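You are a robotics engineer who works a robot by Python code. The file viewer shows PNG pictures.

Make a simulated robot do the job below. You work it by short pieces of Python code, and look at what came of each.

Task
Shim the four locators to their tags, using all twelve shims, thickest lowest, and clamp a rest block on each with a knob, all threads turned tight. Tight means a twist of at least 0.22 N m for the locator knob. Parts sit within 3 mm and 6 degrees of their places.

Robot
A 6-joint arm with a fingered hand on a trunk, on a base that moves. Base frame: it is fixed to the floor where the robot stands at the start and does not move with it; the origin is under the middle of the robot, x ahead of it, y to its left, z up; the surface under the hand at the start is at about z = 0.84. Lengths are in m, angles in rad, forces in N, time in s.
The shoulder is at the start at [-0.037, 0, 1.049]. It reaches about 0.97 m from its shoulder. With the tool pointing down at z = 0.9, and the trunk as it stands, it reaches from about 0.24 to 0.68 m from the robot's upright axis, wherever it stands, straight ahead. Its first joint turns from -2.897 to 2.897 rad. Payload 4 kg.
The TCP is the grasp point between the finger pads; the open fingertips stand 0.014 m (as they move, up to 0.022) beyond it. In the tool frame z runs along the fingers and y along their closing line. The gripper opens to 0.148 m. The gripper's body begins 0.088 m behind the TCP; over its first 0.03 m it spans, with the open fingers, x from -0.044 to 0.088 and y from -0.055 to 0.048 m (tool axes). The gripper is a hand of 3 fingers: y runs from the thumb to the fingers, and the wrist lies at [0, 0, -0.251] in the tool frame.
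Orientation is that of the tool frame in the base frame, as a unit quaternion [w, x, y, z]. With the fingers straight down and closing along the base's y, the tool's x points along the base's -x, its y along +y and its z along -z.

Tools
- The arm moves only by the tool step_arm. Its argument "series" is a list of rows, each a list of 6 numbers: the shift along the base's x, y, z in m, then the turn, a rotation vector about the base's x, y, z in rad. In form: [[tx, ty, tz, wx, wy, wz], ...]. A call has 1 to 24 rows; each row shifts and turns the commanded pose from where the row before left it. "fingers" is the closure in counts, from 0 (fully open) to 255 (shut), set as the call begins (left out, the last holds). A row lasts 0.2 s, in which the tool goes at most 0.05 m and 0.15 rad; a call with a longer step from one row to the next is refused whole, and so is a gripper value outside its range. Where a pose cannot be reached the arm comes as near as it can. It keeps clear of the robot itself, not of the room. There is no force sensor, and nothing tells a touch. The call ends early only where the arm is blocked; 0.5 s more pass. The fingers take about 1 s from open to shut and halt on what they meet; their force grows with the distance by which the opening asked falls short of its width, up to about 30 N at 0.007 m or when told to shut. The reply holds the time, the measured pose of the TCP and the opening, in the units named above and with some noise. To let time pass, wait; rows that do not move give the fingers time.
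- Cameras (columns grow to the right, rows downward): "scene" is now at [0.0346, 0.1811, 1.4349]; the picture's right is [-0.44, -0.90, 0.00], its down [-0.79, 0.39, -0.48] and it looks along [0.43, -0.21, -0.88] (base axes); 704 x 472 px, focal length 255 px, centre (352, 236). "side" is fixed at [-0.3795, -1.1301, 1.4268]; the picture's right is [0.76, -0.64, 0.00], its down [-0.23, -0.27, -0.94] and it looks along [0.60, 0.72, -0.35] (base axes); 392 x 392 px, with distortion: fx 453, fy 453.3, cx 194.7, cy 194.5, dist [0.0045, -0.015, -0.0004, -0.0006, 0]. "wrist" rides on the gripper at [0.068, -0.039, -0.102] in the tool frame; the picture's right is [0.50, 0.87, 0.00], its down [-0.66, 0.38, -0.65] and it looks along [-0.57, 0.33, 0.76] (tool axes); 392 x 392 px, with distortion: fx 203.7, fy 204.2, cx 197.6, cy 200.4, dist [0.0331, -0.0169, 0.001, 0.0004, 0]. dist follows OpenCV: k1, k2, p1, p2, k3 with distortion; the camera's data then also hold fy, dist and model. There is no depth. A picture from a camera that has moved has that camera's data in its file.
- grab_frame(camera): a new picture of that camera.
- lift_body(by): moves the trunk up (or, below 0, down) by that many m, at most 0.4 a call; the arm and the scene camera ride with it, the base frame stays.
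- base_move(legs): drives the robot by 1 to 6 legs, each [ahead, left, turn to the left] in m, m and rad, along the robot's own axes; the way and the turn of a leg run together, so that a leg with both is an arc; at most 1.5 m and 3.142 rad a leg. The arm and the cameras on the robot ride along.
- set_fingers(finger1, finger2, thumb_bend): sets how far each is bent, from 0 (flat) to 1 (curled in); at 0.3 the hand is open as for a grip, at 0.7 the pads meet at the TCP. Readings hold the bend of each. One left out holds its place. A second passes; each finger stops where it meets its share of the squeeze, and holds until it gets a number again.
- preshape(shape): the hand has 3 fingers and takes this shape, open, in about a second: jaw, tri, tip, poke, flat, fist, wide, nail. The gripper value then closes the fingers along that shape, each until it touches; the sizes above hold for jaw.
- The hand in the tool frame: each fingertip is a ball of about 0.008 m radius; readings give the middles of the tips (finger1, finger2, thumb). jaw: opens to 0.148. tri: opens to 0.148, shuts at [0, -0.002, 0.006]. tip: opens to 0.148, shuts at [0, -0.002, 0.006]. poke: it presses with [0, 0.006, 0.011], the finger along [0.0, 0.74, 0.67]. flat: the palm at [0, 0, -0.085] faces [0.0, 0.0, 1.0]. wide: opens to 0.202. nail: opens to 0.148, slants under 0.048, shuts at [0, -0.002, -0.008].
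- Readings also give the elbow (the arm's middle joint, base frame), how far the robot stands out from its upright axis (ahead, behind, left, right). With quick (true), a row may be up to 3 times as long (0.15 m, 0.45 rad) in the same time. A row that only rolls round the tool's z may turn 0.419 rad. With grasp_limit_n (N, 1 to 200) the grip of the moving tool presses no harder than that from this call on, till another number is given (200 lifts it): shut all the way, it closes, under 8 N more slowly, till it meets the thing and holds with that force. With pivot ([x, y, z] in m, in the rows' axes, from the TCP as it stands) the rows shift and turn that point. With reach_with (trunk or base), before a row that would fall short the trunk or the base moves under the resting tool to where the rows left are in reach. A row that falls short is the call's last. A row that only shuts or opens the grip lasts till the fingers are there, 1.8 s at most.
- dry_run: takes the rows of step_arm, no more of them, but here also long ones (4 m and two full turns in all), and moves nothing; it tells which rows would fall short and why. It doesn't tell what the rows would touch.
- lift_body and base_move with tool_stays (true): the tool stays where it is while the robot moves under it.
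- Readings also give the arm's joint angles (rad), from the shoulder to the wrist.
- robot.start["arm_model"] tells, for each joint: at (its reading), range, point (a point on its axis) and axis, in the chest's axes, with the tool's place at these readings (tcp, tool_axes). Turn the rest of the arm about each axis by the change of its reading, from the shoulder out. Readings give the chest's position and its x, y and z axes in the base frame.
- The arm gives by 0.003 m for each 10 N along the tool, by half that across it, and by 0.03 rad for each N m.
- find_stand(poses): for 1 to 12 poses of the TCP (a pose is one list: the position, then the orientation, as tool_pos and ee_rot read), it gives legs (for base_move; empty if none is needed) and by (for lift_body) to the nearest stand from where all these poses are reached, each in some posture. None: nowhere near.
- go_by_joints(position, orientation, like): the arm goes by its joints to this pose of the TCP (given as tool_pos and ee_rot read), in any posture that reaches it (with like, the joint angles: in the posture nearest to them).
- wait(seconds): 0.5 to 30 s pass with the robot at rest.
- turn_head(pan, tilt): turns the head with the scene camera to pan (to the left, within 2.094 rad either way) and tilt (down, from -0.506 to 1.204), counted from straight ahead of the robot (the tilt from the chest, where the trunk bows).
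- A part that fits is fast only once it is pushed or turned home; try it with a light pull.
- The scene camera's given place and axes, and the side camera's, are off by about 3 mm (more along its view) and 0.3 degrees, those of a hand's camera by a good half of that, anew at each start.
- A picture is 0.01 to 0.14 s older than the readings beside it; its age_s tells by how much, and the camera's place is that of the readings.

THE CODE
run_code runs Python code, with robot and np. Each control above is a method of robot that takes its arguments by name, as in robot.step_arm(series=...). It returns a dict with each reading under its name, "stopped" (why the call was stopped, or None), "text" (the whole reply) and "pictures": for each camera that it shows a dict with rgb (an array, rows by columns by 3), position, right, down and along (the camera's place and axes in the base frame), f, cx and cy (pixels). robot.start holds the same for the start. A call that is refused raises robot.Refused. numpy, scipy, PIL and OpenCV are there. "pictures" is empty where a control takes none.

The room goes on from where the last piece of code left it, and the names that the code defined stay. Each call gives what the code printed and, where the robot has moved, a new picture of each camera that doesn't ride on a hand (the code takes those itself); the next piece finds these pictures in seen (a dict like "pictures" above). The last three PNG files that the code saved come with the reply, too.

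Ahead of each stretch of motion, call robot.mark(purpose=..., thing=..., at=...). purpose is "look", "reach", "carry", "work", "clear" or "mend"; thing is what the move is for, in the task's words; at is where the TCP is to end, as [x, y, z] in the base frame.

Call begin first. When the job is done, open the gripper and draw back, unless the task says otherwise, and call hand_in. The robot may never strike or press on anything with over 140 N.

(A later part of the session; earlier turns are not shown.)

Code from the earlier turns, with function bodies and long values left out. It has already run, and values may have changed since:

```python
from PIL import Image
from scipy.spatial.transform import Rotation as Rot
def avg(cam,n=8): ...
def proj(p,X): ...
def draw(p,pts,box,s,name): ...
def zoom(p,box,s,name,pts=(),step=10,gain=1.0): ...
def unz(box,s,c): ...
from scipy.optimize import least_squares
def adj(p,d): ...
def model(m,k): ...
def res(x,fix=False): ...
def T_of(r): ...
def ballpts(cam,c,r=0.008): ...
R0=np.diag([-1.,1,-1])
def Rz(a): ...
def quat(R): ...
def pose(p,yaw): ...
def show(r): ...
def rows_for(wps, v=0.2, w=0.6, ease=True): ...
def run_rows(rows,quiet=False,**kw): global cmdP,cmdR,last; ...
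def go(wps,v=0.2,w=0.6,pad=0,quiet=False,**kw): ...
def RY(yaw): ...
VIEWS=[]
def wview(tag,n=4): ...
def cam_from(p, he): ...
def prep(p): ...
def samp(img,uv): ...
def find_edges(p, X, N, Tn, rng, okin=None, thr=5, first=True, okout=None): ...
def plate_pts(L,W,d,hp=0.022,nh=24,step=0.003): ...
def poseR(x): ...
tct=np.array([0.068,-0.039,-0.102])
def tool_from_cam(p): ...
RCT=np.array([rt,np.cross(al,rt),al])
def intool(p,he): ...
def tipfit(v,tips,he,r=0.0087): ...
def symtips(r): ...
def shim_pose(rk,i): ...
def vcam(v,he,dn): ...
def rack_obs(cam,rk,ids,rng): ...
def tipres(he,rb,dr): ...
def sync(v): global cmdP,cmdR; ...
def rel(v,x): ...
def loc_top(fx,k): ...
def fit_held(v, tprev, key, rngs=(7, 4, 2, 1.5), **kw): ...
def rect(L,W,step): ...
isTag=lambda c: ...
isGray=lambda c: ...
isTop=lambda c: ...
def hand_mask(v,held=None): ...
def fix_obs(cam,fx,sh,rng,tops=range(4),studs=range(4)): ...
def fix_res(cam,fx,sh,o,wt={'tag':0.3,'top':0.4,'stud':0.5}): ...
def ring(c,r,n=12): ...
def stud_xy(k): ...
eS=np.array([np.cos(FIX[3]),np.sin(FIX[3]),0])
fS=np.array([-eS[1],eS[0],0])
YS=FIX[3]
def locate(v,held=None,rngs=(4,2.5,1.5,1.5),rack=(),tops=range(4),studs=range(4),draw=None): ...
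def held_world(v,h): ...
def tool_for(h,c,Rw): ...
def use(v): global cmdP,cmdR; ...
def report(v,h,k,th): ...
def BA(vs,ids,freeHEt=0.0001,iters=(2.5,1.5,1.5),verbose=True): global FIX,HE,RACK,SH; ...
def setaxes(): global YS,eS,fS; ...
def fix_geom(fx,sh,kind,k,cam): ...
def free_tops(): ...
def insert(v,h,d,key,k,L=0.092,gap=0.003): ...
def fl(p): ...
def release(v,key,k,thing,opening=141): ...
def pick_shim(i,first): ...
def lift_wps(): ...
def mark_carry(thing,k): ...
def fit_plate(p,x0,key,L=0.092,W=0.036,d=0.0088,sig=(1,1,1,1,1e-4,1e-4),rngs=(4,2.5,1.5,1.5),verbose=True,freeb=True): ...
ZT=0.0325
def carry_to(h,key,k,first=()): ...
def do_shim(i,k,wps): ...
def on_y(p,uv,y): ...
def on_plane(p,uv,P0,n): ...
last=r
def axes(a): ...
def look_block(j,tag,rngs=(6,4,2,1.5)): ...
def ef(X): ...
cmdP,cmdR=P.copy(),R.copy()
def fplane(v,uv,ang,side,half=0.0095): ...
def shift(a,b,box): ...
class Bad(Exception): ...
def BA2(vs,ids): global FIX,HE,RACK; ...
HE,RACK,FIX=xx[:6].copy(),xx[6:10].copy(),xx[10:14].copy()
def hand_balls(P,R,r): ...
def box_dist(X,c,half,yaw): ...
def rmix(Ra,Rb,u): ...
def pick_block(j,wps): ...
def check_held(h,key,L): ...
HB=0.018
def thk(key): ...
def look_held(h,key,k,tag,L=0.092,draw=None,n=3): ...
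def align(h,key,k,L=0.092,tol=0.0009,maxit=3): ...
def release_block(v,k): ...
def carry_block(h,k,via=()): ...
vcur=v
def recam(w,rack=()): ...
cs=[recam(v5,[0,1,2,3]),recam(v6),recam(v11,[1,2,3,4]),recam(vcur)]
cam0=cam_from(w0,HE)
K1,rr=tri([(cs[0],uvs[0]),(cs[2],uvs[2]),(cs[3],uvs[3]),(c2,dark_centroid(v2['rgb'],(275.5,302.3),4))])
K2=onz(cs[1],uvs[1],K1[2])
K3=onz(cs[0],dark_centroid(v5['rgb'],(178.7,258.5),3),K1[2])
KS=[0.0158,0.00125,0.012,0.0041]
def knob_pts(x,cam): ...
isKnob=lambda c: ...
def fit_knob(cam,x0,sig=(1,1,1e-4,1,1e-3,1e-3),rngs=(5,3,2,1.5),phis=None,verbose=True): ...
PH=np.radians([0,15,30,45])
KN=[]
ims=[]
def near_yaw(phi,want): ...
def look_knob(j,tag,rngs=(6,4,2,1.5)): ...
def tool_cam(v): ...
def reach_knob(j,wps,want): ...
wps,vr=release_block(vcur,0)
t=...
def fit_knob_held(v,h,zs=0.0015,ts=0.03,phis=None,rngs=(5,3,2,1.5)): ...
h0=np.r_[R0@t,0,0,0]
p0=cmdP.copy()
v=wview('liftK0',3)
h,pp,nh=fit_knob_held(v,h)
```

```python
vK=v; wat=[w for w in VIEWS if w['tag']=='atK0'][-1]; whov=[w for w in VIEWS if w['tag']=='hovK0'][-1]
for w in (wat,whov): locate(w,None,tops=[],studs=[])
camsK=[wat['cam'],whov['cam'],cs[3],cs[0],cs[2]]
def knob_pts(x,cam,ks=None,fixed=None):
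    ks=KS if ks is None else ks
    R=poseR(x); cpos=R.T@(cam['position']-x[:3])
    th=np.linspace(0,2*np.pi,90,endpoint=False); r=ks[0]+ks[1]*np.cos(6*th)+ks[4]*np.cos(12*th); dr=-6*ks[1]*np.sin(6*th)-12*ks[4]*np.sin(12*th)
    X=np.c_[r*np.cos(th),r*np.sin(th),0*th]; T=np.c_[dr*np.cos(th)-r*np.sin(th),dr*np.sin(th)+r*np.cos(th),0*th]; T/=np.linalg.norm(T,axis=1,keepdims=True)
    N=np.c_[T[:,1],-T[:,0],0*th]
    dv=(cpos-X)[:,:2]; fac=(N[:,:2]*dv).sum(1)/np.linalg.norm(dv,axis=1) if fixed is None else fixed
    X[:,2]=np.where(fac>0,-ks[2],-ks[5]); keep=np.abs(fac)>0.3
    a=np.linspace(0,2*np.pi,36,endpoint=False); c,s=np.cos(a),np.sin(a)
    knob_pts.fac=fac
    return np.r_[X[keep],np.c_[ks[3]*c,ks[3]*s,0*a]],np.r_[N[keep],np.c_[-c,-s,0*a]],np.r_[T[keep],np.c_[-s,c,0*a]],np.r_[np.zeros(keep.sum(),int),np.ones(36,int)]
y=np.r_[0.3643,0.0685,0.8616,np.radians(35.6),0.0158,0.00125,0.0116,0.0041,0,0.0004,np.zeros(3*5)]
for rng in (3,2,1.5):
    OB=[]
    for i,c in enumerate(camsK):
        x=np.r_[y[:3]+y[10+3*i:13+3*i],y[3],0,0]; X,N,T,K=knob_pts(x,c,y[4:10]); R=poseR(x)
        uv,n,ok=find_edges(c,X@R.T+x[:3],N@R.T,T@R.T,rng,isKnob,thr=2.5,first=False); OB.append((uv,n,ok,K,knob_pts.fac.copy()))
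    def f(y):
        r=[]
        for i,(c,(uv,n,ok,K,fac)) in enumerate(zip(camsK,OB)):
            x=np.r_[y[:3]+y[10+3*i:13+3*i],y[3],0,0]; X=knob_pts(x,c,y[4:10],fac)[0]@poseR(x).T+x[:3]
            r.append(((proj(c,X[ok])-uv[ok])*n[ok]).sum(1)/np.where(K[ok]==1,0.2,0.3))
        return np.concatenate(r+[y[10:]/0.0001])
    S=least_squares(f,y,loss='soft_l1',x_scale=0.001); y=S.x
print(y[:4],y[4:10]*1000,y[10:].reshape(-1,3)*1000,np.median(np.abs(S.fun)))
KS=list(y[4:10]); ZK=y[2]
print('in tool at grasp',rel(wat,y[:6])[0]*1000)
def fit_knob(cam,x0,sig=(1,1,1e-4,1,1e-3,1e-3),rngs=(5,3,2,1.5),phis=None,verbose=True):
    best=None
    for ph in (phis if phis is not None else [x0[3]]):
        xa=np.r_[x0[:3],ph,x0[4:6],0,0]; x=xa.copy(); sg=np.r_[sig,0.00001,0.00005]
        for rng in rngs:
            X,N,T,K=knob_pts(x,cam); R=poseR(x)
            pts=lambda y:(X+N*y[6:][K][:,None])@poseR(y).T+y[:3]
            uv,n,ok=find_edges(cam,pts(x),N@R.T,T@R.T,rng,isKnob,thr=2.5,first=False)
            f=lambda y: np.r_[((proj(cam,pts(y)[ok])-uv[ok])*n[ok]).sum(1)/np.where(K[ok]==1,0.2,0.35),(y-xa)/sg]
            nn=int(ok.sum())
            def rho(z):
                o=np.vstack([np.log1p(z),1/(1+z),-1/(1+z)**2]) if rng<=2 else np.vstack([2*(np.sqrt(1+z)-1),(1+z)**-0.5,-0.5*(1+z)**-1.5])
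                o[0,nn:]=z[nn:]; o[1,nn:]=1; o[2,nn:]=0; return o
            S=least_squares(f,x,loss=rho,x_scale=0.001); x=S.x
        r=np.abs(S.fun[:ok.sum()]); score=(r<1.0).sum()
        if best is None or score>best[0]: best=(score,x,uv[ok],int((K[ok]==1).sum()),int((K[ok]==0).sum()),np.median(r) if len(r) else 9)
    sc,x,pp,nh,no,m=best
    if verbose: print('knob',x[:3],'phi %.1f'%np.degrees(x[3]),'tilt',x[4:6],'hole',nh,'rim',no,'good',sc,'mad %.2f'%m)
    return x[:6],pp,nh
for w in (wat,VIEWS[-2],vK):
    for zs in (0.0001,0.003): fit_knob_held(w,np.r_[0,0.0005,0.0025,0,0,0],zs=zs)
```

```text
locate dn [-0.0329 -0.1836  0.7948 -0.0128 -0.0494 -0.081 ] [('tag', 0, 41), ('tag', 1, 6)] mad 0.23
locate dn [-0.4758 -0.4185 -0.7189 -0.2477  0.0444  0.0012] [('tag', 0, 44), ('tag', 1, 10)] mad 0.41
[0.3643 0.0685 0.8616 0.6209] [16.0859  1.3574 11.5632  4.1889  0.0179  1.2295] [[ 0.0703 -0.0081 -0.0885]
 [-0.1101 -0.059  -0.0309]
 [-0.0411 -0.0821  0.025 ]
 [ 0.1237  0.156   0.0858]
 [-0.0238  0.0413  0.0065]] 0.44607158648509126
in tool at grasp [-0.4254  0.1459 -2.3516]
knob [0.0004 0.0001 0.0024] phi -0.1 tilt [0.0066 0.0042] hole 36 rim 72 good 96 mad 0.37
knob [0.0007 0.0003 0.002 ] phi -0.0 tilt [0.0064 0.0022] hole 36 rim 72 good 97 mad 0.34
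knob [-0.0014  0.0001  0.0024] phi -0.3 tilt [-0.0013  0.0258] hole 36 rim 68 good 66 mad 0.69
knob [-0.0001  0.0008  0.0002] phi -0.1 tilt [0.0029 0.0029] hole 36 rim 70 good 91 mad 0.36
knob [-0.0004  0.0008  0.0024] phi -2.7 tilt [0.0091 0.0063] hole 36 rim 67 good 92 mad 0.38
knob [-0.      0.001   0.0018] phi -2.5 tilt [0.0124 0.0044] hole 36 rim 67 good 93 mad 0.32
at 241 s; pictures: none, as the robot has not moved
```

```python
HK=0.022
def knob_held(v,h,zs=0.001):
    h2,pp,nh=fit_knob_held(v,h,zs=zs,ts=0.03); v['pp']=pp
    if nh<24 or len(pp)<60 or np.linalg.norm(h2[:3]-h[:3])>0.004 or np.abs(h2[4:]-h[4:]).max()>0.12:
        zoom(v,(0,0,392,330),3,'bad.png',pp,step=20); raise Bad('held knob not where expected')
    return h2
def look_k(h,k,tag,zs=0.001):
    v=wview(tag,3); h=knob_held(v,h,zs)
    locate(v,(h,0.036,HK),tops=[],studs=[])
    if sum(int(o[2].sum()) for o in v['F'])<30 or np.abs(v['dn'][:3]).max()>0.005: zoom(v,(0,0,392,330),3,'bad.png'); raise Bad('fixture not found')
    c,Rw=held_world(v,h); d=c-Rw[:,2]*HK-stud_xy(k); tilt=np.array([-Rw[1,2],Rw[0,2]])
    print('  hub vs stud mm: e %.2f f %.2f; over block %.1f; tilt'%(d@eS*1000,d@fS*1000,(d[2]-HB)*1000),tilt,'phi %.1f'%np.degrees(np.arctan2(Rw[1,0],Rw[0,0])))
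    v['h']=h; v['d']=d; return v,h,d,tilt
def knob_target(h,k,zb,Rt,off=(0,0,0)):
    A=Rt@R0; b=h[:3]-poseR(h)[:,2]*HK
    return stud_xy(k)+[0,0,zb]+np.array(off)-A@b
def align_k(h,k,tol=0.0006,maxit=3):
    v,h,d,tilt=look_k(h,k,'hovK')
    for it in range(maxit):
        lat=np.hypot(d[0],d[1])
        if lat>0.009 or np.abs(tilt).max()>0.12: raise Bad('offset too large')
        if lat<tol and d[2]<ZT+0.007 and np.hypot(*tilt)<0.03: break
        use(v); Rt=cmdR if np.hypot(*tilt)<0.02 else Rot.from_rotvec([-tilt[0],-tilt[1],0]).as_matrix()@cmdR
        keep=min(0.25,0.0005/max(lat,1e-6))
        go([(knob_target(h,k,ZT+0.002,Rt,(d[0]*keep,d[1]*keep,0)),Rt,0.03)],pad=1,quiet=True)
        if last['stopped']: raise Bad('stopped')
        v,h,d,tilt=look_k(h,k,'hovK')
    return v,h,d,tilt
h=knob_held(vK,np.array([0,0.001,0.0018,np.radians(-2.5),0.01,0.004]))
vK['P'],vK['R']=tool_from_cam(vK); use(vK)
Rt=RY(YS); P=knob_target(h,0,ZT+0.006,Rt)
go([(cmdP+[0.02,-0.002,0.06],rmix(cmdR,Rt,0.4),0.18),(P-eS*0.065+[0,0,0.004],Rt,0.18),(P-eS*0.015+[0,0,0.003],Rt,0.15),(P,Rt,0.06)],pad=1)
v,h,d,tilt=align_k(h,0)
zoom(v,(0,0,392,330),3,'a.png',np.concatenate([o[3] for o in v['F']]+[v['pp']]),gain=1.3); print(last['text'])
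```

```text
knob [-0.      0.001   0.0018] phi -2.5 tilt [0.0128 0.0047] hole 36 rim 66 good 92 mad 0.36
  true-cmd [-1.7563 -0.3929  2.2336] [ 0.0015 -0.0003 -0.0019]
t 242.8 p [0.5004 0.0549 0.9909] rv [ 0.002 -0.002  0.064] w 0.0295 stop None | err [ 1.7569 -0.4483 -2.0694] 
   tips [[0.0194, 0.0125, 0.0048], [-0.019, 0.0113, 0.0062], [0.0003, -0.0213, 0.0042]] q [-0.874, 0.211, 0.0, 1.449, -0.171, 1.342, -0.737]
knob [-0.0001  0.0011  0.0019] phi -3.3 tilt [ 0.0054 -0.0003] hole 36 rim 68 good 99 mad 0.32
locate dn [-0.1633 -0.79   -0.0141 -0.0658  0.0609  0.3827] [('tag', 0, 60), ('tag', 1, 18)] mad 0.20
  hub vs stud mm: e 2.57 f -0.86; over block 19.2; tilt [0.0069 0.0007] phi 0.5
  true-cmd [ 2.6011 -0.7155 -1.3776] [0.0016 0.001  0.0006]
knob [-0.0001  0.0011  0.0019] phi -3.3 tilt [0.0051 0.0014] hole 36 rim 69 good 99 mad 0.32
locate dn [ 0.4221 -0.076  -0.0668 -0.0599 -0.0612  1.7472] [('tag', 0, 60), ('tag', 1, 18)] mad 0.14
  hub vs stud mm: e 0.82 f 0.13; over block 16.6; tilt [0.0046 0.0012] phi 0.5
  true-cmd [0.3371 0.3625 0.05  ] [-0.0021 -0.0013  0.0004]
knob [-0.0001  0.0012  0.0019] phi -3.2 tilt [ 0.0056 -0.0005] hole 36 rim 69 good 98 mad 0.36
locate dn [ 0.965   0.1286 -0.0812  0.04   -0.0335  0.069 ] [('tag', 0, 60), ('tag', 1, 19)] mad 0.16
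  hub vs stud mm: e 0.14 f 0.44; over block 16.3; tilt [ 0.0063 -0.    ] phi 0.5
time_s: 243.9
tool_pos: [0.4971, 0.0559, 0.9887]
ee_rot: [0.001, -0.032, 0.999, 0.001]
gripper_width: 0.0295
shape: jaw
bend: [0.62, 0.63, 0.62]
fingertips: [[0.0194, 0.0125, 0.0048], [-0.019, 0.0113, 0.0062], [0.0003, -0.0213, 0.0042]]
joint angles: [-0.88, 0.209, 0.0, 1.461, -0.173, 1.332, -0.728]
elbow: [0.2831, -0.211, 1.2826]
joints allow a turn about the tool's z of: [3.665, -2.269]
trunk travel left (down, up): [-0.101, 0.216]
robot x, y, heading: [0.1624, -0.3009, 0.002]
stands out: [0.392, 0.317, 0.411, 0.26]
chest position: [0.1024, -0.3006, 0.9563]
chest axes: [[0.9765, -0.0015, -0.2157], [0.0016, 1.0, 0.0], [0.2157, -0.0003, 0.9765]]
head pan, tilt: [-0.459, 1.07]
at 244 s; pictures: scene, side, a.png
```

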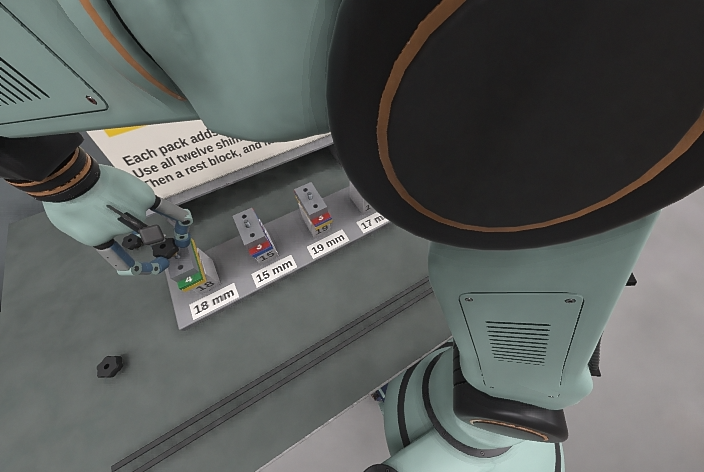

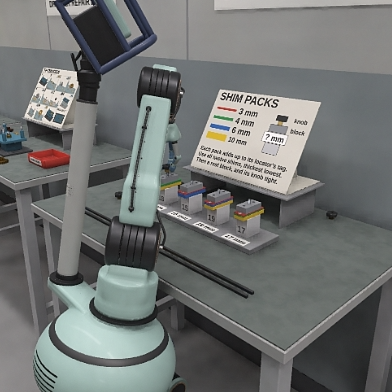

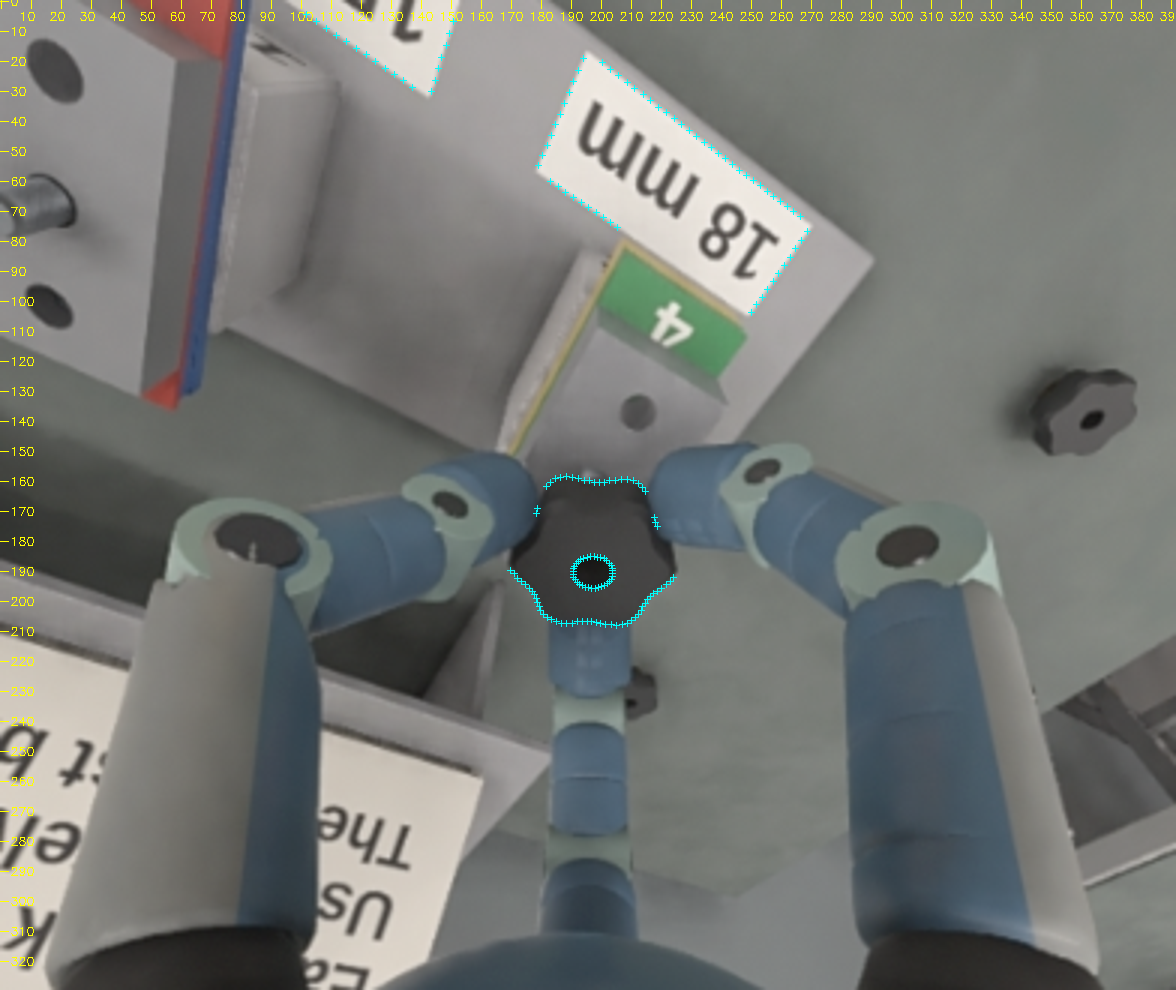

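```python
import inspect
v,h,d,tilt=look_k(h,0,'hov0b')
zoom(v,(0,0,392,392),3,'w.png')
ps=avg('scene',4); zoom(ps,(150,60,450,300),4,'s.png')
print(robot.start['text'] if 'text' in robot.start else robot.start.keys())
```

```text
knob [-0.0001  0.0012  0.002 ] phi -3.1 tilt [0.0058 0.0005] hole 36 rim 68 good 96 mad 0.33
locate dn [ 0.9653  0.1273 -0.0906  0.0392 -0.0331  0.0612] [('tag', 0, 60), ('tag', 1, 19)] mad 0.17
  hub vs stud mm: e 0.11 f 0.44; over block 16.4; tilt [0.0065 0.0009] phi 0.6
time_s: 0.0
tool_pos: [0.2981, -0.1764, 1.1663]
ee_rot: [0.0, 0.0, 1.0, 0.0]
gripper_width: 0.148
shape: jaw
bend: [0.3, 0.3, 0.3]
fingertips: [[0.0707, 0.0408, 0.0064], [-0.0707, 0.041, 0.0054], [0.0004, -0.0816, 0.0063]]
joint angles: [0.588, -0.175, 0.0, 1.719, 0.099, 1.447, -2.162]
elbow: [0.0086, 0.0158, 1.4205]
trunk travel left (down, up): [-0.2, 0.117]
robot x, y, heading: [-0.002, 0.0009, -0.003]
stands out: [0.38, 0.309, 0.351, 0.266]
chest position: [-0.0665, -0.0001, 1.0542]
chest axes: [[0.9839, 0.0, -0.1789], [0.0, 1.0, 0.0], [0.1789, 0.0, 0.9839]]
head pan, tilt: [-0.459, 1.07]
at 244 s; pictures: w.png, s.png
```

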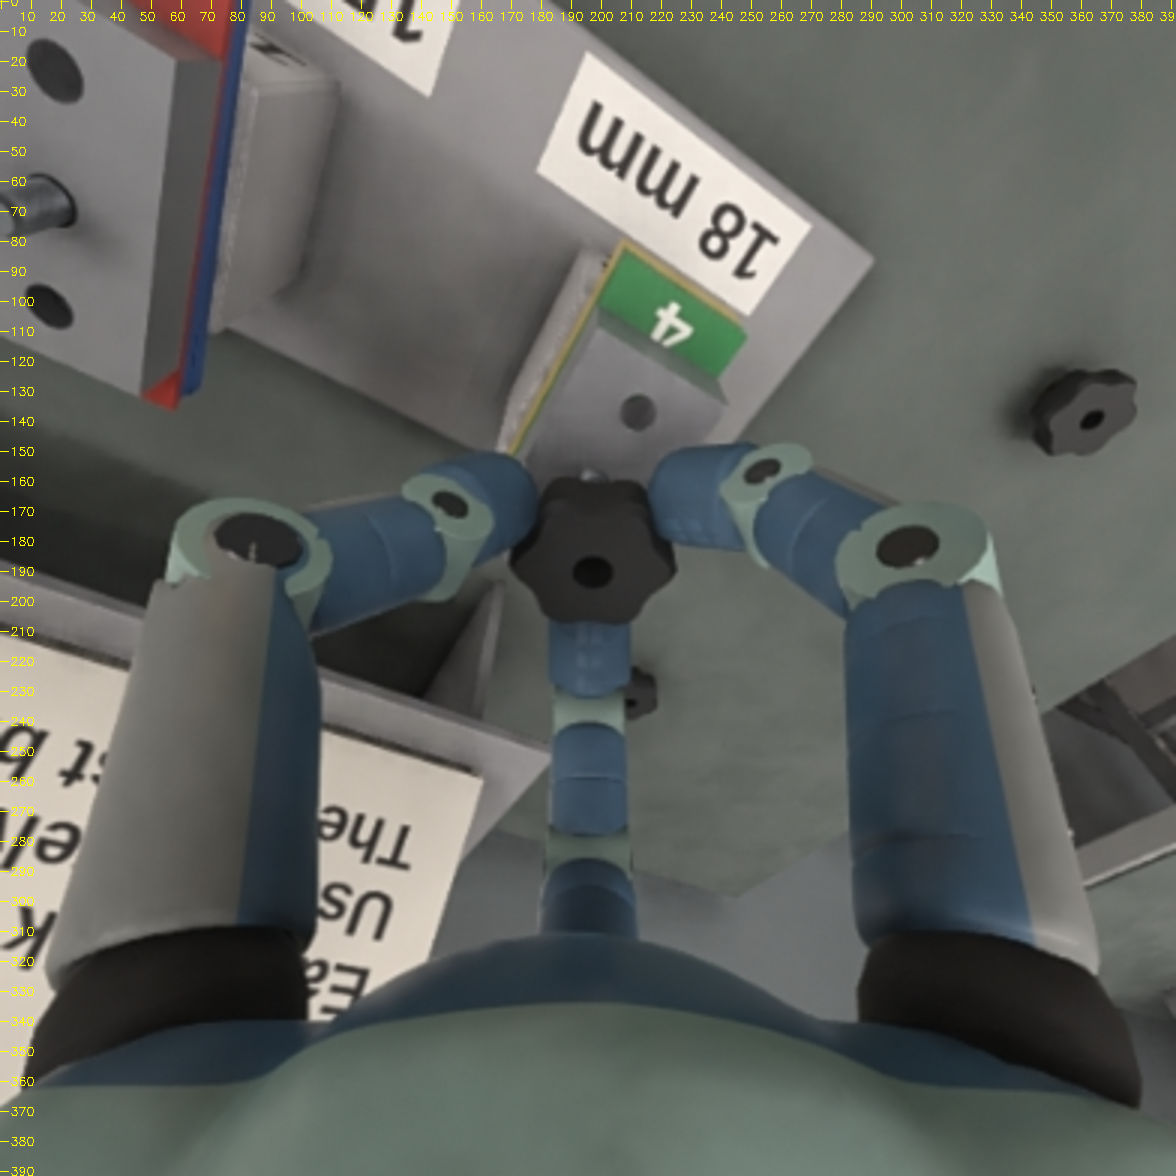

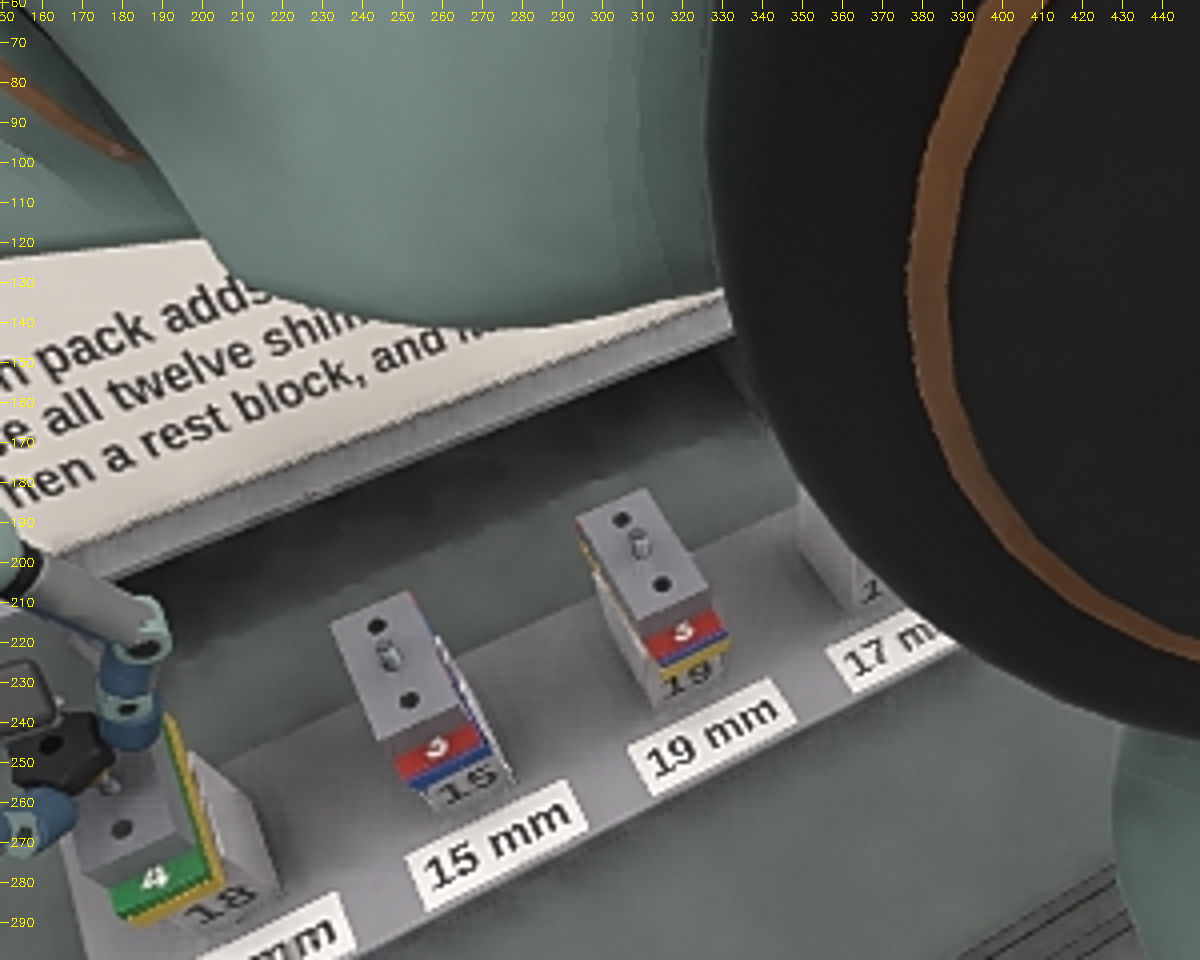

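```python
use(v)
tgt=knob_target(h,0,ZT-0.004,cmdR,(0,0,0))
robot.mark(purpose='carry',thing='knob onto the stud of the 18 mm locator',at=fl(tgt))
go([(tgt,cmdR,0.015)],pad=1)
v,h,d,tilt=look_k(h,0,'on0',zs=0.003)
print(v['P']-cmdP)
zoom(v,(120,90,280,240),6,'w.png',v['pp'])
```

```text
true-cmd [-0.108   0.3354 -0.157 ] [ 0.0012  0.0007 -0.0004]
t 244.7 p [0.4976 0.0561 0.9834] rv [ 0.002 -0.002  0.064] w 0.0315 stop None | err [-1.0459  0.7812  0.5407] 
   tips [[0.0199, 0.0108, 0.0045], [-0.0192, 0.0117, 0.006], [-0.0007, -0.0223, 0.0058]] q [-0.878, 0.211, 0.0, 1.473, -0.173, 1.318, -0.728]
knob [-0.0003  0.0011  0.0021] phi -1.9 tilt [-0.0066 -0.0045] hole 36 rim 69 good 98 mad 0.39
locate dn [ 0.9449  0.4957 -0.2434  0.0058 -0.0355  0.3012] [('tag', 0, 61), ('tag', 1, 18)] mad 0.21
  hub vs stud mm: e 0.27 f 0.18; over block 11.2; tilt [-0.004  -0.0044] phi 1.8
[0.0003 0.0005 0.0005]
at 245 s; pictures: scene, side, w.png
```

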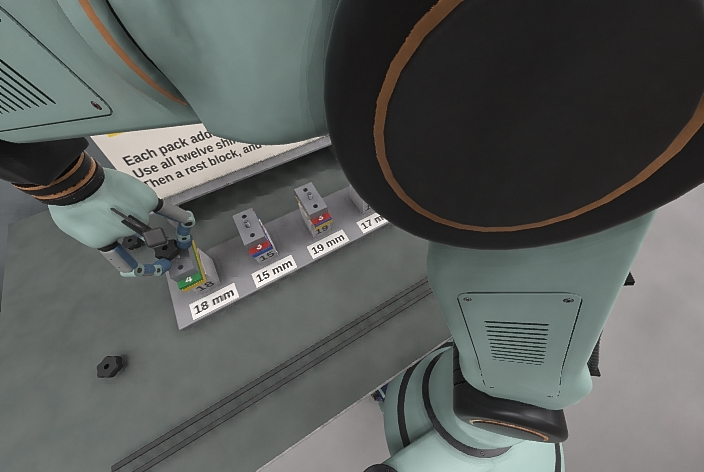

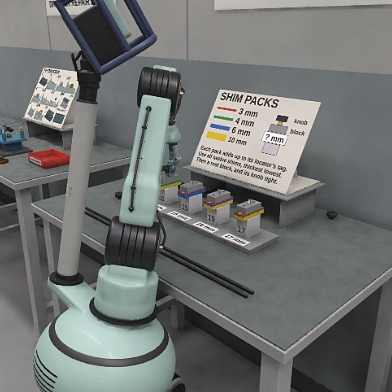

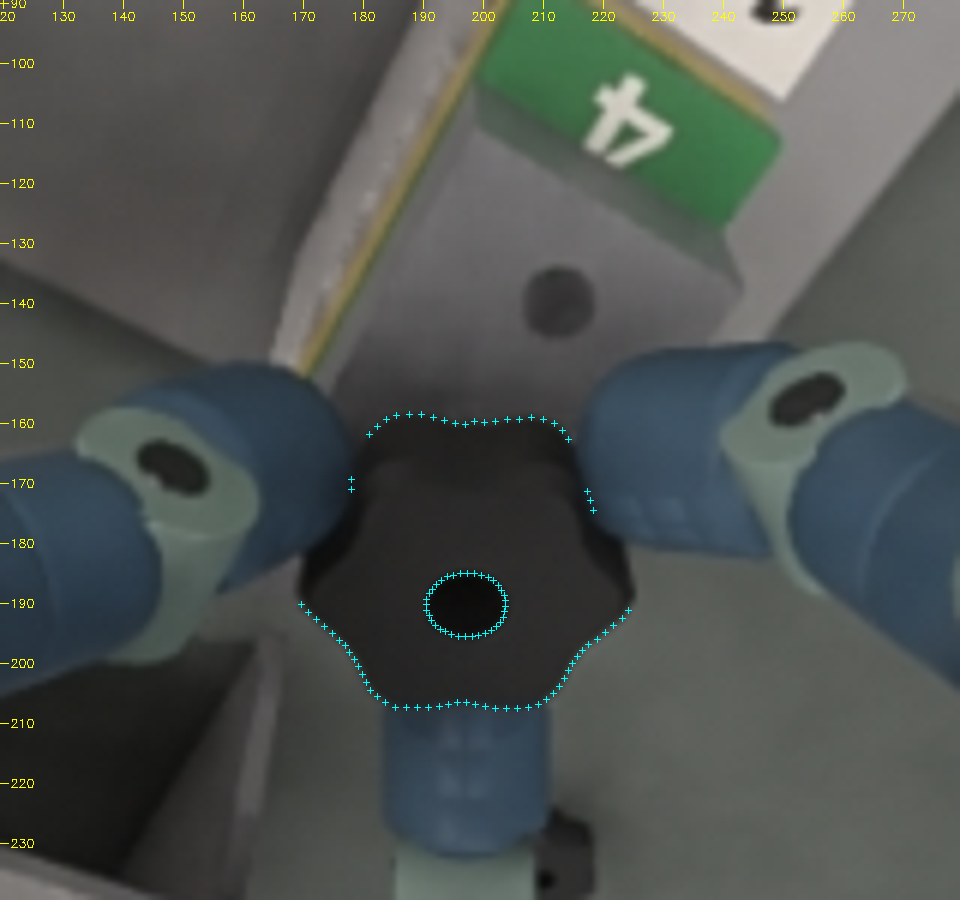

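```python
go([(cmdP+[0,0,-0.003],cmdR,0.015)],pad=1)
v,h,d,tilt=look_k(h,0,'on0b',zs=0.003)
print(v['P']-cmdP)
```

```text
t 245.1 p [0.4974 0.0559 0.9787] rv [ 0.002 -0.002  0.064] w 0.0314 stop None | err [-1.2459  0.5812 -1.1593] 
   tips [[0.0199, 0.0108, 0.0045], [-0.0192, 0.0117, 0.006], [-0.0007, -0.0223, 0.0058]] q [-0.876, 0.213, 0.0, 1.48, -0.173, 1.309, -0.728]
knob [-0.0003  0.001   0.0021] phi -2.2 tilt [-0.006 -0.006] hole 36 rim 69 good 97 mad 0.37
locate dn [ 0.3271 -0.1598 -1.1668 -0.1004 -0.0721  0.201 ] [('tag', 0, 61), ('tag', 1, 18)] mad 0.22
  hub vs stud mm: e 0.20 f 0.34; over block 7.8; tilt [-0.0058 -0.007 ] phi 1.5
[0.0002 0.0008 0.0001]
at 245 s; pictures: scene, side
```

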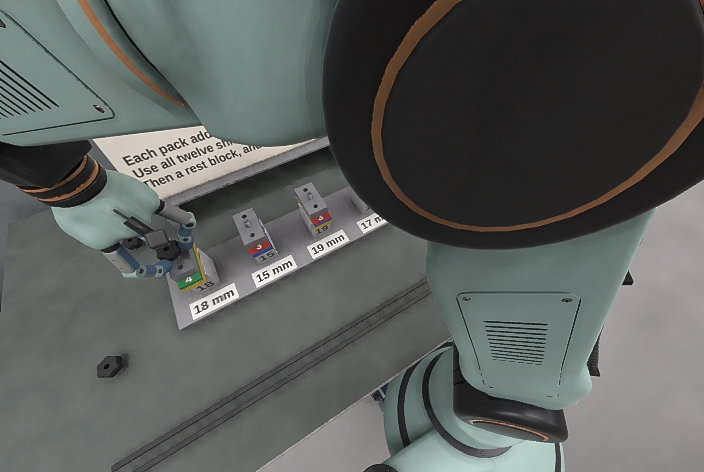

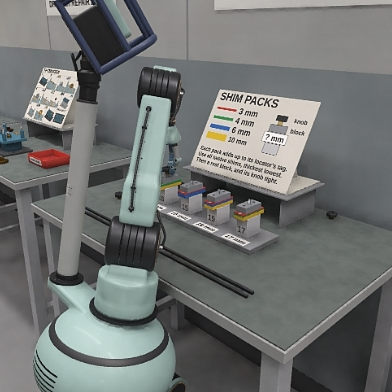

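```python
go([(cmdP+[0,0,-0.0035],cmdR,0.015)],pad=1)
v,h,d,tilt=look_k(h,0,'on0c',zs=0.003)
print(v['P']-cmdP)
```

```text
t 246.1 p [0.4979 0.056  0.9758] rv [ 0.002 -0.002  0.064] w 0.0311 stop None | err [-0.7459  0.6812 -0.5593] 
   tips [[0.0184, 0.0121, 0.0051], [-0.0187, 0.0115, 0.0047], [-0.0001, -0.0204, 0.0045]] q [-0.874, 0.213, 0.0, 1.492, -0.173, 1.297, -0.728]
knob [0.0004 0.0014 0.0023] phi -2.6 tilt [0.0053 0.0017] hole 36 rim 69 good 92 mad 0.46
locate dn [ 1.0794  0.6014 -0.3182  0.0114 -0.0297  0.1662] [('tag', 0, 61), ('tag', 1, 18)] mad 0.19
  hub vs stud mm: e 0.73 f 0.53; over block 4.5; tilt [0.0058 0.0022] phi 1.1
[0.0003 0.0003 0.0001]
at 246 s; pictures: scene, side
```

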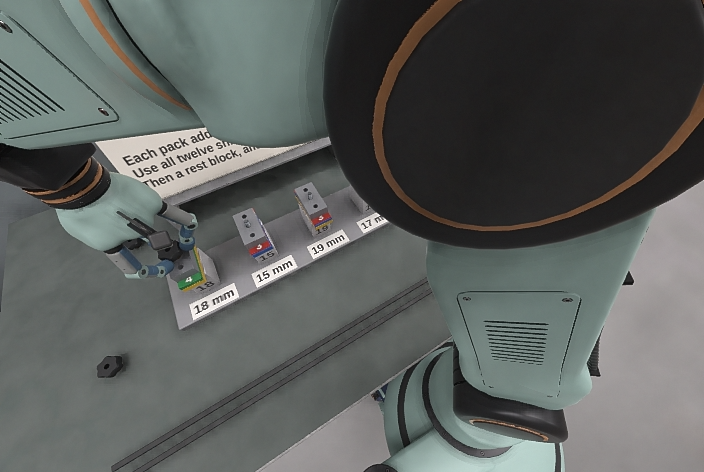

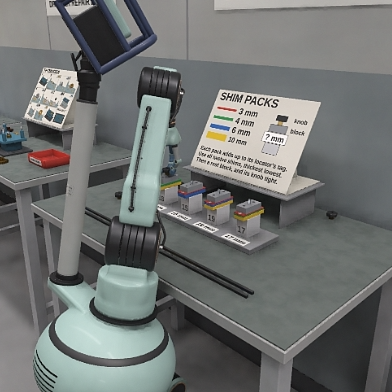

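```python
go([(cmdP+[0,0,-0.0025],cmdR,0.015)],pad=1)
v,h,d,tilt=look_k(h,0,'on0d',zs=0.003)
print(v['P']-cmdP)
```

```text
t 246.6 p [0.4979 0.056  0.9753] rv [ 0.002 -0.004  0.066] w 0.0311 stop None | err [-0.7459  0.6812  1.4407] 
   tips [[0.0184, 0.0121, 0.0051], [-0.0187, 0.0115, 0.0047], [-0.0001, -0.0204, 0.0045]] q [-0.874, 0.213, 0.0, 1.492, -0.173, 1.295, -0.73]
knob [0.0001 0.0013 0.0032] phi -3.7 tilt [-0.0003 -0.0003] hole 36 rim 69 good 88 mad 0.52
locate dn [ 0.9121  0.0577  0.0357  0.0245 -0.0361  1.6436] [('tag', 0, 61), ('tag', 1, 18)] mad 0.16
  hub vs stud mm: e 0.54 f 0.24; over block 4.6; tilt [ 0.0019 -0.0015] phi 0.2
[0.0002 0.0002 0.0019]
at 247 s; pictures: scene, side
```

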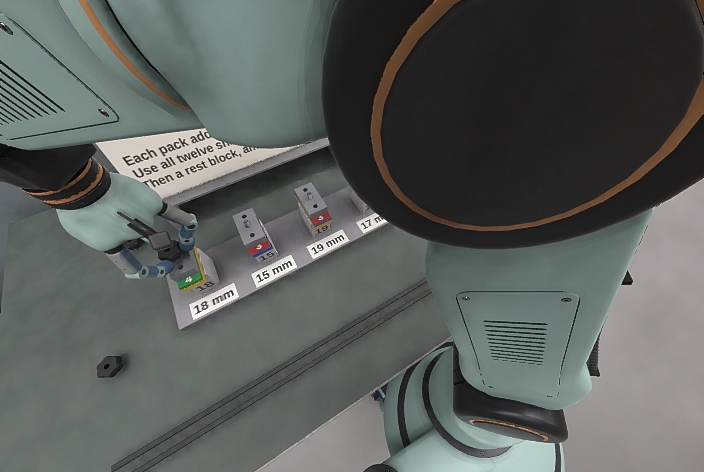

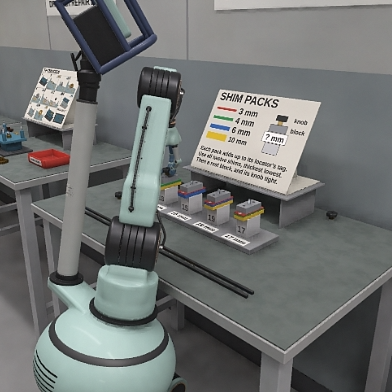

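```python
def turn_rows(ang,S,dz=0.,step=0.35,dxy=(0,0)):
    # ang: about world z (negative = clockwise from above), round the upright axis through S
    n=int(np.ceil(abs(ang)/step-1e-9)); rows=[]; P0=cmdP.copy(); prev=P0
    for i in range(1,n+1):
        u=i/n; P=np.r_[S[:2]+(Rz(ang*u)@(P0-S))[:2]+np.array(dxy)*u,P0[2]+dz*u]
        rows.append([float(z) for z in list(P-prev)+[0,0,ang/n]]); prev=P
    return rows
S0=cmdP+np.r_[(held_world(v,h)[0]-v['P'])[:2],0]
print(S0,stud_xy(0), cmdR[:,2])
rows=turn_rows(-3.6,S0,dz=-0.0005,step=0.3)
print(robot.dry_run(series=rows)['text'][:300])
robot.mark(purpose='work',thing='screw the knob down on the 18 mm locator',at=fl(cmdP))
try:
    run_rows(rows+[[0.]*6])
except robot.Refused as e:
    print('refused',e)
    run_rows(rows+[[0.]*6],quick=True)
v=wview('t0a',3); h=knob_held(v,h,0.003)
v['P'],v['R']=tool_from_cam(v); c,Rw=held_world(v,h); print('knob top',c,'vs stud',(c-stud_xy(0))*1000, 'P-cmd',(v['P']-cmdP)*1000)
zoom(v,(0,0,392,330),3,'w.png',v['pp'],step=20)
print(last["joints allow a turn about the tool's z of"])
```

```text
[0.4987 0.0566 0.9739] [0.4984 0.0566 0.9343] [-0.0004  0.0007 -1.    ]
every row is in reach
fingertips at the last pose, as now bent (base frame): [[0.511, 0.04, 0.968], [0.476, 0.054, 0.969], [0.506, 0.077, 0.969]]
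t 249.4 p [0.4993 0.0584 0.975 ] rv [ 0.0084 -0.0028  2.7491] w 0.0311 stop None | err [-0.0176  0.6129  1.6407] 
   tips [[0.0184, 0.0121, 0.0051], [-0.0187, 0.0115, 0.0047], [-0.0001, -0.0204, 0.0045]] q [-0.873, 0.223, 0.0, 1.48, -0.166, 1.304, 2.868]
knob [-0.      0.0011  0.0036] phi -5.0 tilt [0.0012 0.0029] hole 36 rim 68 good 86 mad 0.46
knob top [0.4974 0.0564 0.9799] vs stud [-1.0395 -0.1635 45.5775] P-cmd [-1.5494 -0.3226  2.9037]
[0.0, -5.76]
at 249 s; pictures: scene, side, w.png
```

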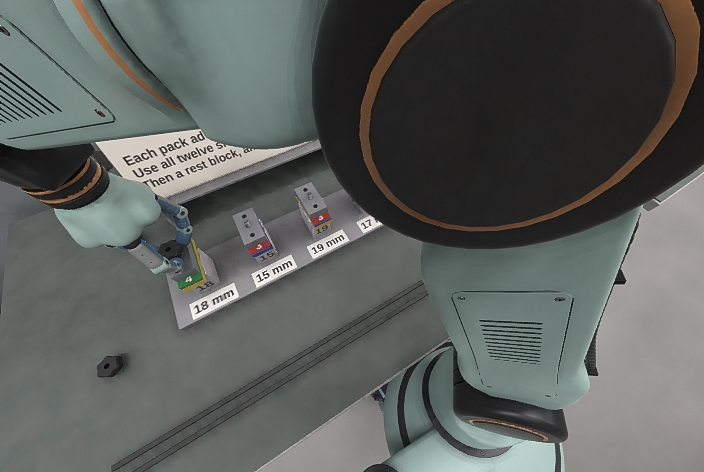

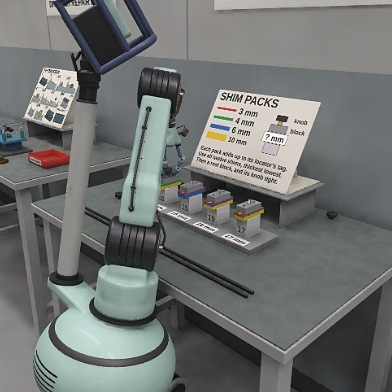

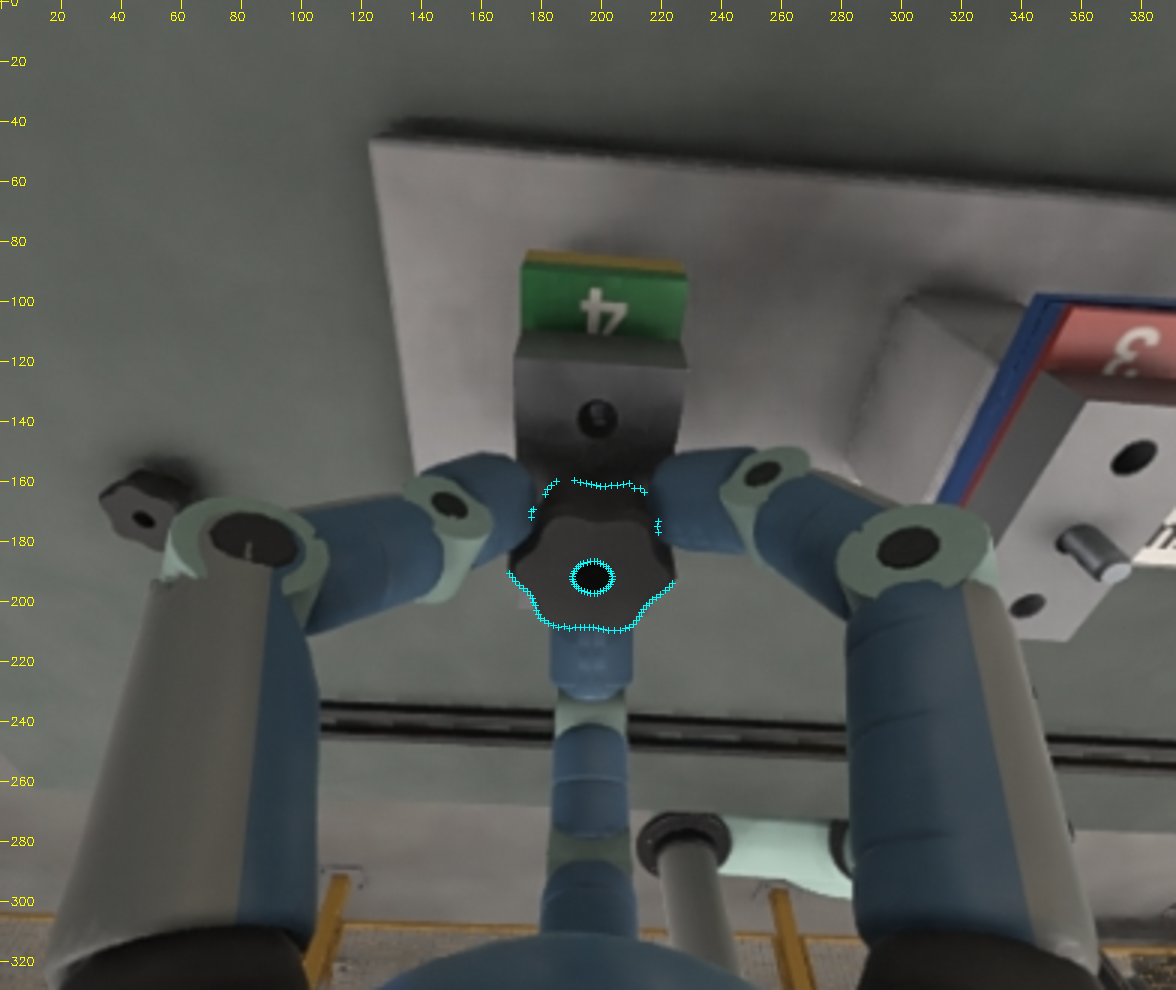

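```python
def yaw_of(R): 
    A=R@R0.T; return np.arctan2(A[1,0],A[0,0])
def knob_free(v,k,z0,tagfit=True):
    # knob seen between the open fingers
    hand_mask(v); v['P'],v['R']=tool_from_cam(v)
    h0=np.array([0,0.0012,z0-v['P'][2],-0.04,0,0])
    hh,pp,nh=fit_knob_held(v,h0,zs=0.003,ts=0.002,phis=np.radians([0,-15,15,30]),rngs=(6,4,2,1.5)); v['pp']=pp
    if nh<24 or len(pp)<60: zoom(v,(0,0,392,330),3,'bad.png',pp,step=20); raise Bad('knob not seen')
    hh[3]=(hh[3]+np.pi/6)%(np.pi/3)-np.pi/6
    return hh
rows=[[0.]*6]+turn_rows(np.radians(299),S0,dz=0.9772-cmdP[2],step=0.41)
run_rows(rows+[[0.]*6],fingers=176)
v=wview('b0a',3); h=knob_free(v,0,0.978); print(h)
zoom(v,(0,0,392,330),3,'w.png',v['pp'],step=20)
c,Rw=held_world(v,h); print('knob top',c,'vs stud',(c-stud_xy(0))*1000, 'P-cmd',(v['P']-cmdP)*1000)
locate(v,(h,0.036,HK),tops=[],studs=[])
c,Rw=held_world(v,h); print('knob top',c,'vs stud',(c-stud_xy(0))*1000, 'P-cmd',(v['P']-cmdP)*1000)
```

```text
t 253.3 p [0.499  0.057  0.9776] rv [0.0045 0.0023 1.6855] w 0.0449 stop None | err [-1.0071  0.3539  0.4   ] 
   tips [[0.027, 0.0164, 0.0063], [-0.0274, 0.0158, 0.0062], [-0.0001, -0.0309, 0.0068]] q [-0.871, 0.22, 0.0, 1.477, -0.166, 1.307, -2.356]
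knob [0.0006 0.0017 0.0009] phi -3.7 tilt [-0.0004  0.0004] hole 36 rim 77 good 100 mad 0.38
[ 0.0006  0.0017  0.0009 -0.0638 -0.0004  0.0004]
knob top [0.4989 0.0577 0.9789] vs stud [ 0.4784  1.0573 44.5798] P-cmd [0.7009 0.6362 0.7712]
locate dn [-0.2107 -0.4637 -0.1384 -0.0081  0.0233  0.1447] [('tag', 0, 28), ('tag', 1, 33)] mad 0.26
knob top [0.4987 0.0572 0.9788] vs stud [ 0.256   0.5858 44.442 ] P-cmd [0.4785 0.165  0.6334]
at 253 s; pictures: scene, side, w.png
```

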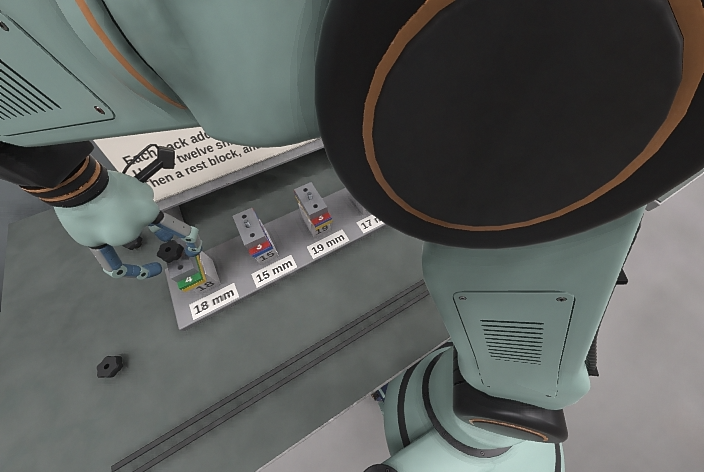

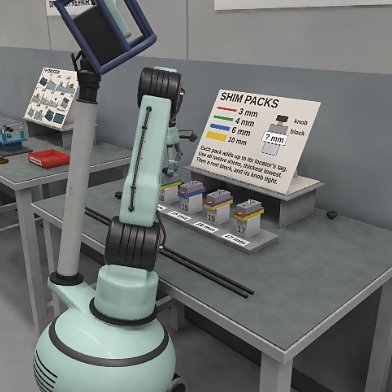

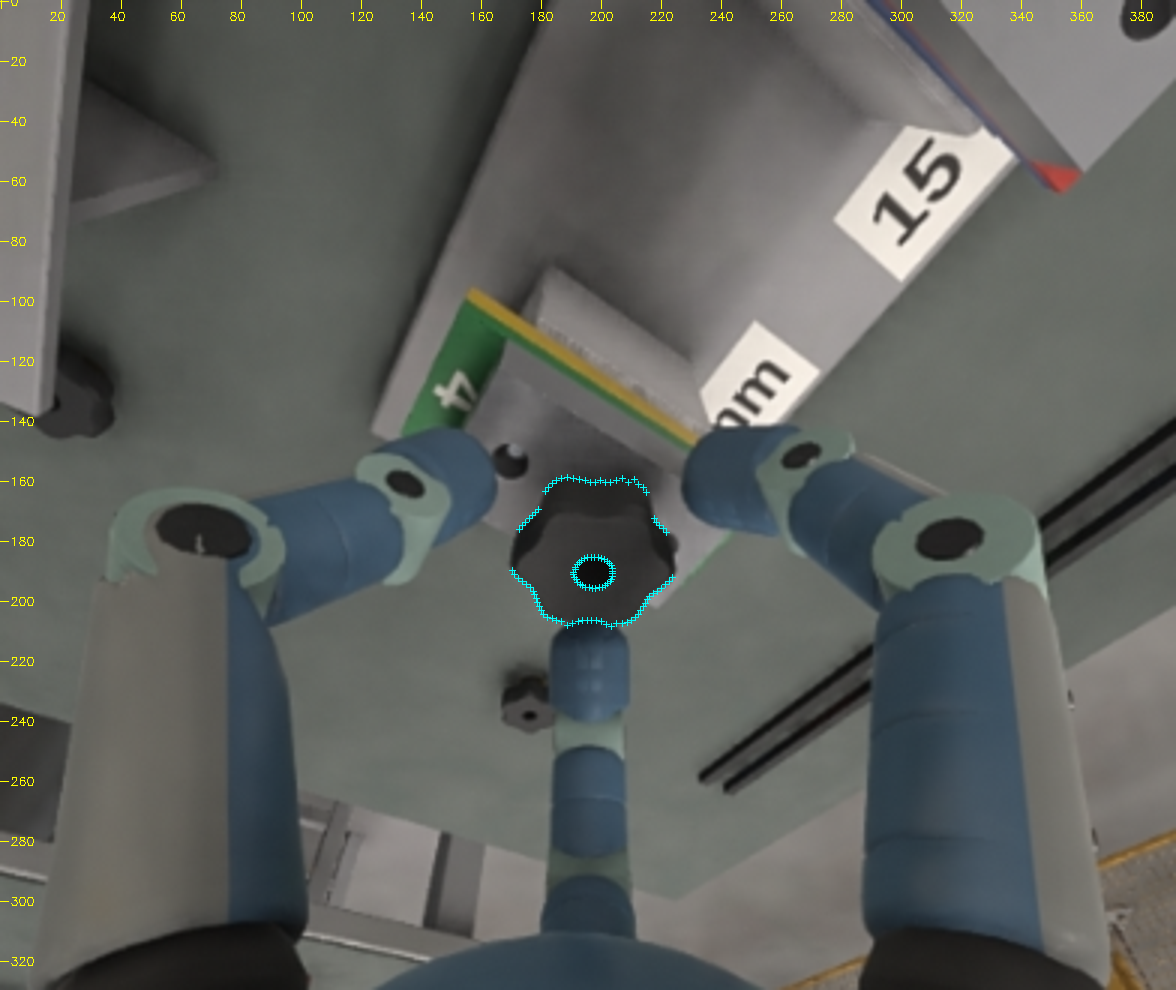

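```python
rows=[[0.]*6]+turn_rows(-np.radians(300),S0,dz=-0.003,step=0.35)
run_rows(rows+[[0.]*6],fingers=235,grasp_limit_n=18)
v=wview('t0b',3); h=knob_held(v,h,0.003)
v['P'],v['R']=tool_from_cam(v); c,Rw=held_world(v,h); print('knob top',c,'vs stud',(c-stud_xy(0))*1000, 'P-cmd',(v['P']-cmdP)*1000)
zoom(v,(0,0,392,330),3,'w.png',v['pp'],step=20)
va=[x for x in VIEWS if x['tag']=='t0a'][-1]
Image.fromarray(np.hstack([zoom(va,(150,70,250,230),6,None),zoom(v,(150,70,250,230),6,None)])).save('c.png')
```

```text
t 257.5 p [0.4985 0.0574 0.9752] rv [ 0.0056 -0.0028  2.7244] w 0.0286 stop None | err [-0.8377 -0.3761  1.    ] 
   tips [[0.0187, 0.0116, 0.005], [-0.0194, 0.0107, 0.0049], [-0.0003, -0.0214, 0.0051]] q [-0.873, 0.222, 0.0, 1.482, -0.168, 1.3, 2.89]
knob [0.0008 0.0014 0.0021] phi -7.4 tilt [-0.001  -0.0132] hole 36 rim 69 good 78 mad 0.48
knob top [0.4972 0.0567 0.9777] vs stud [-1.2192  0.05   43.3631] P-cmd [-0.826  -0.1818  1.4141]
at 258 s; pictures: scene, side, w.png, c.png
```

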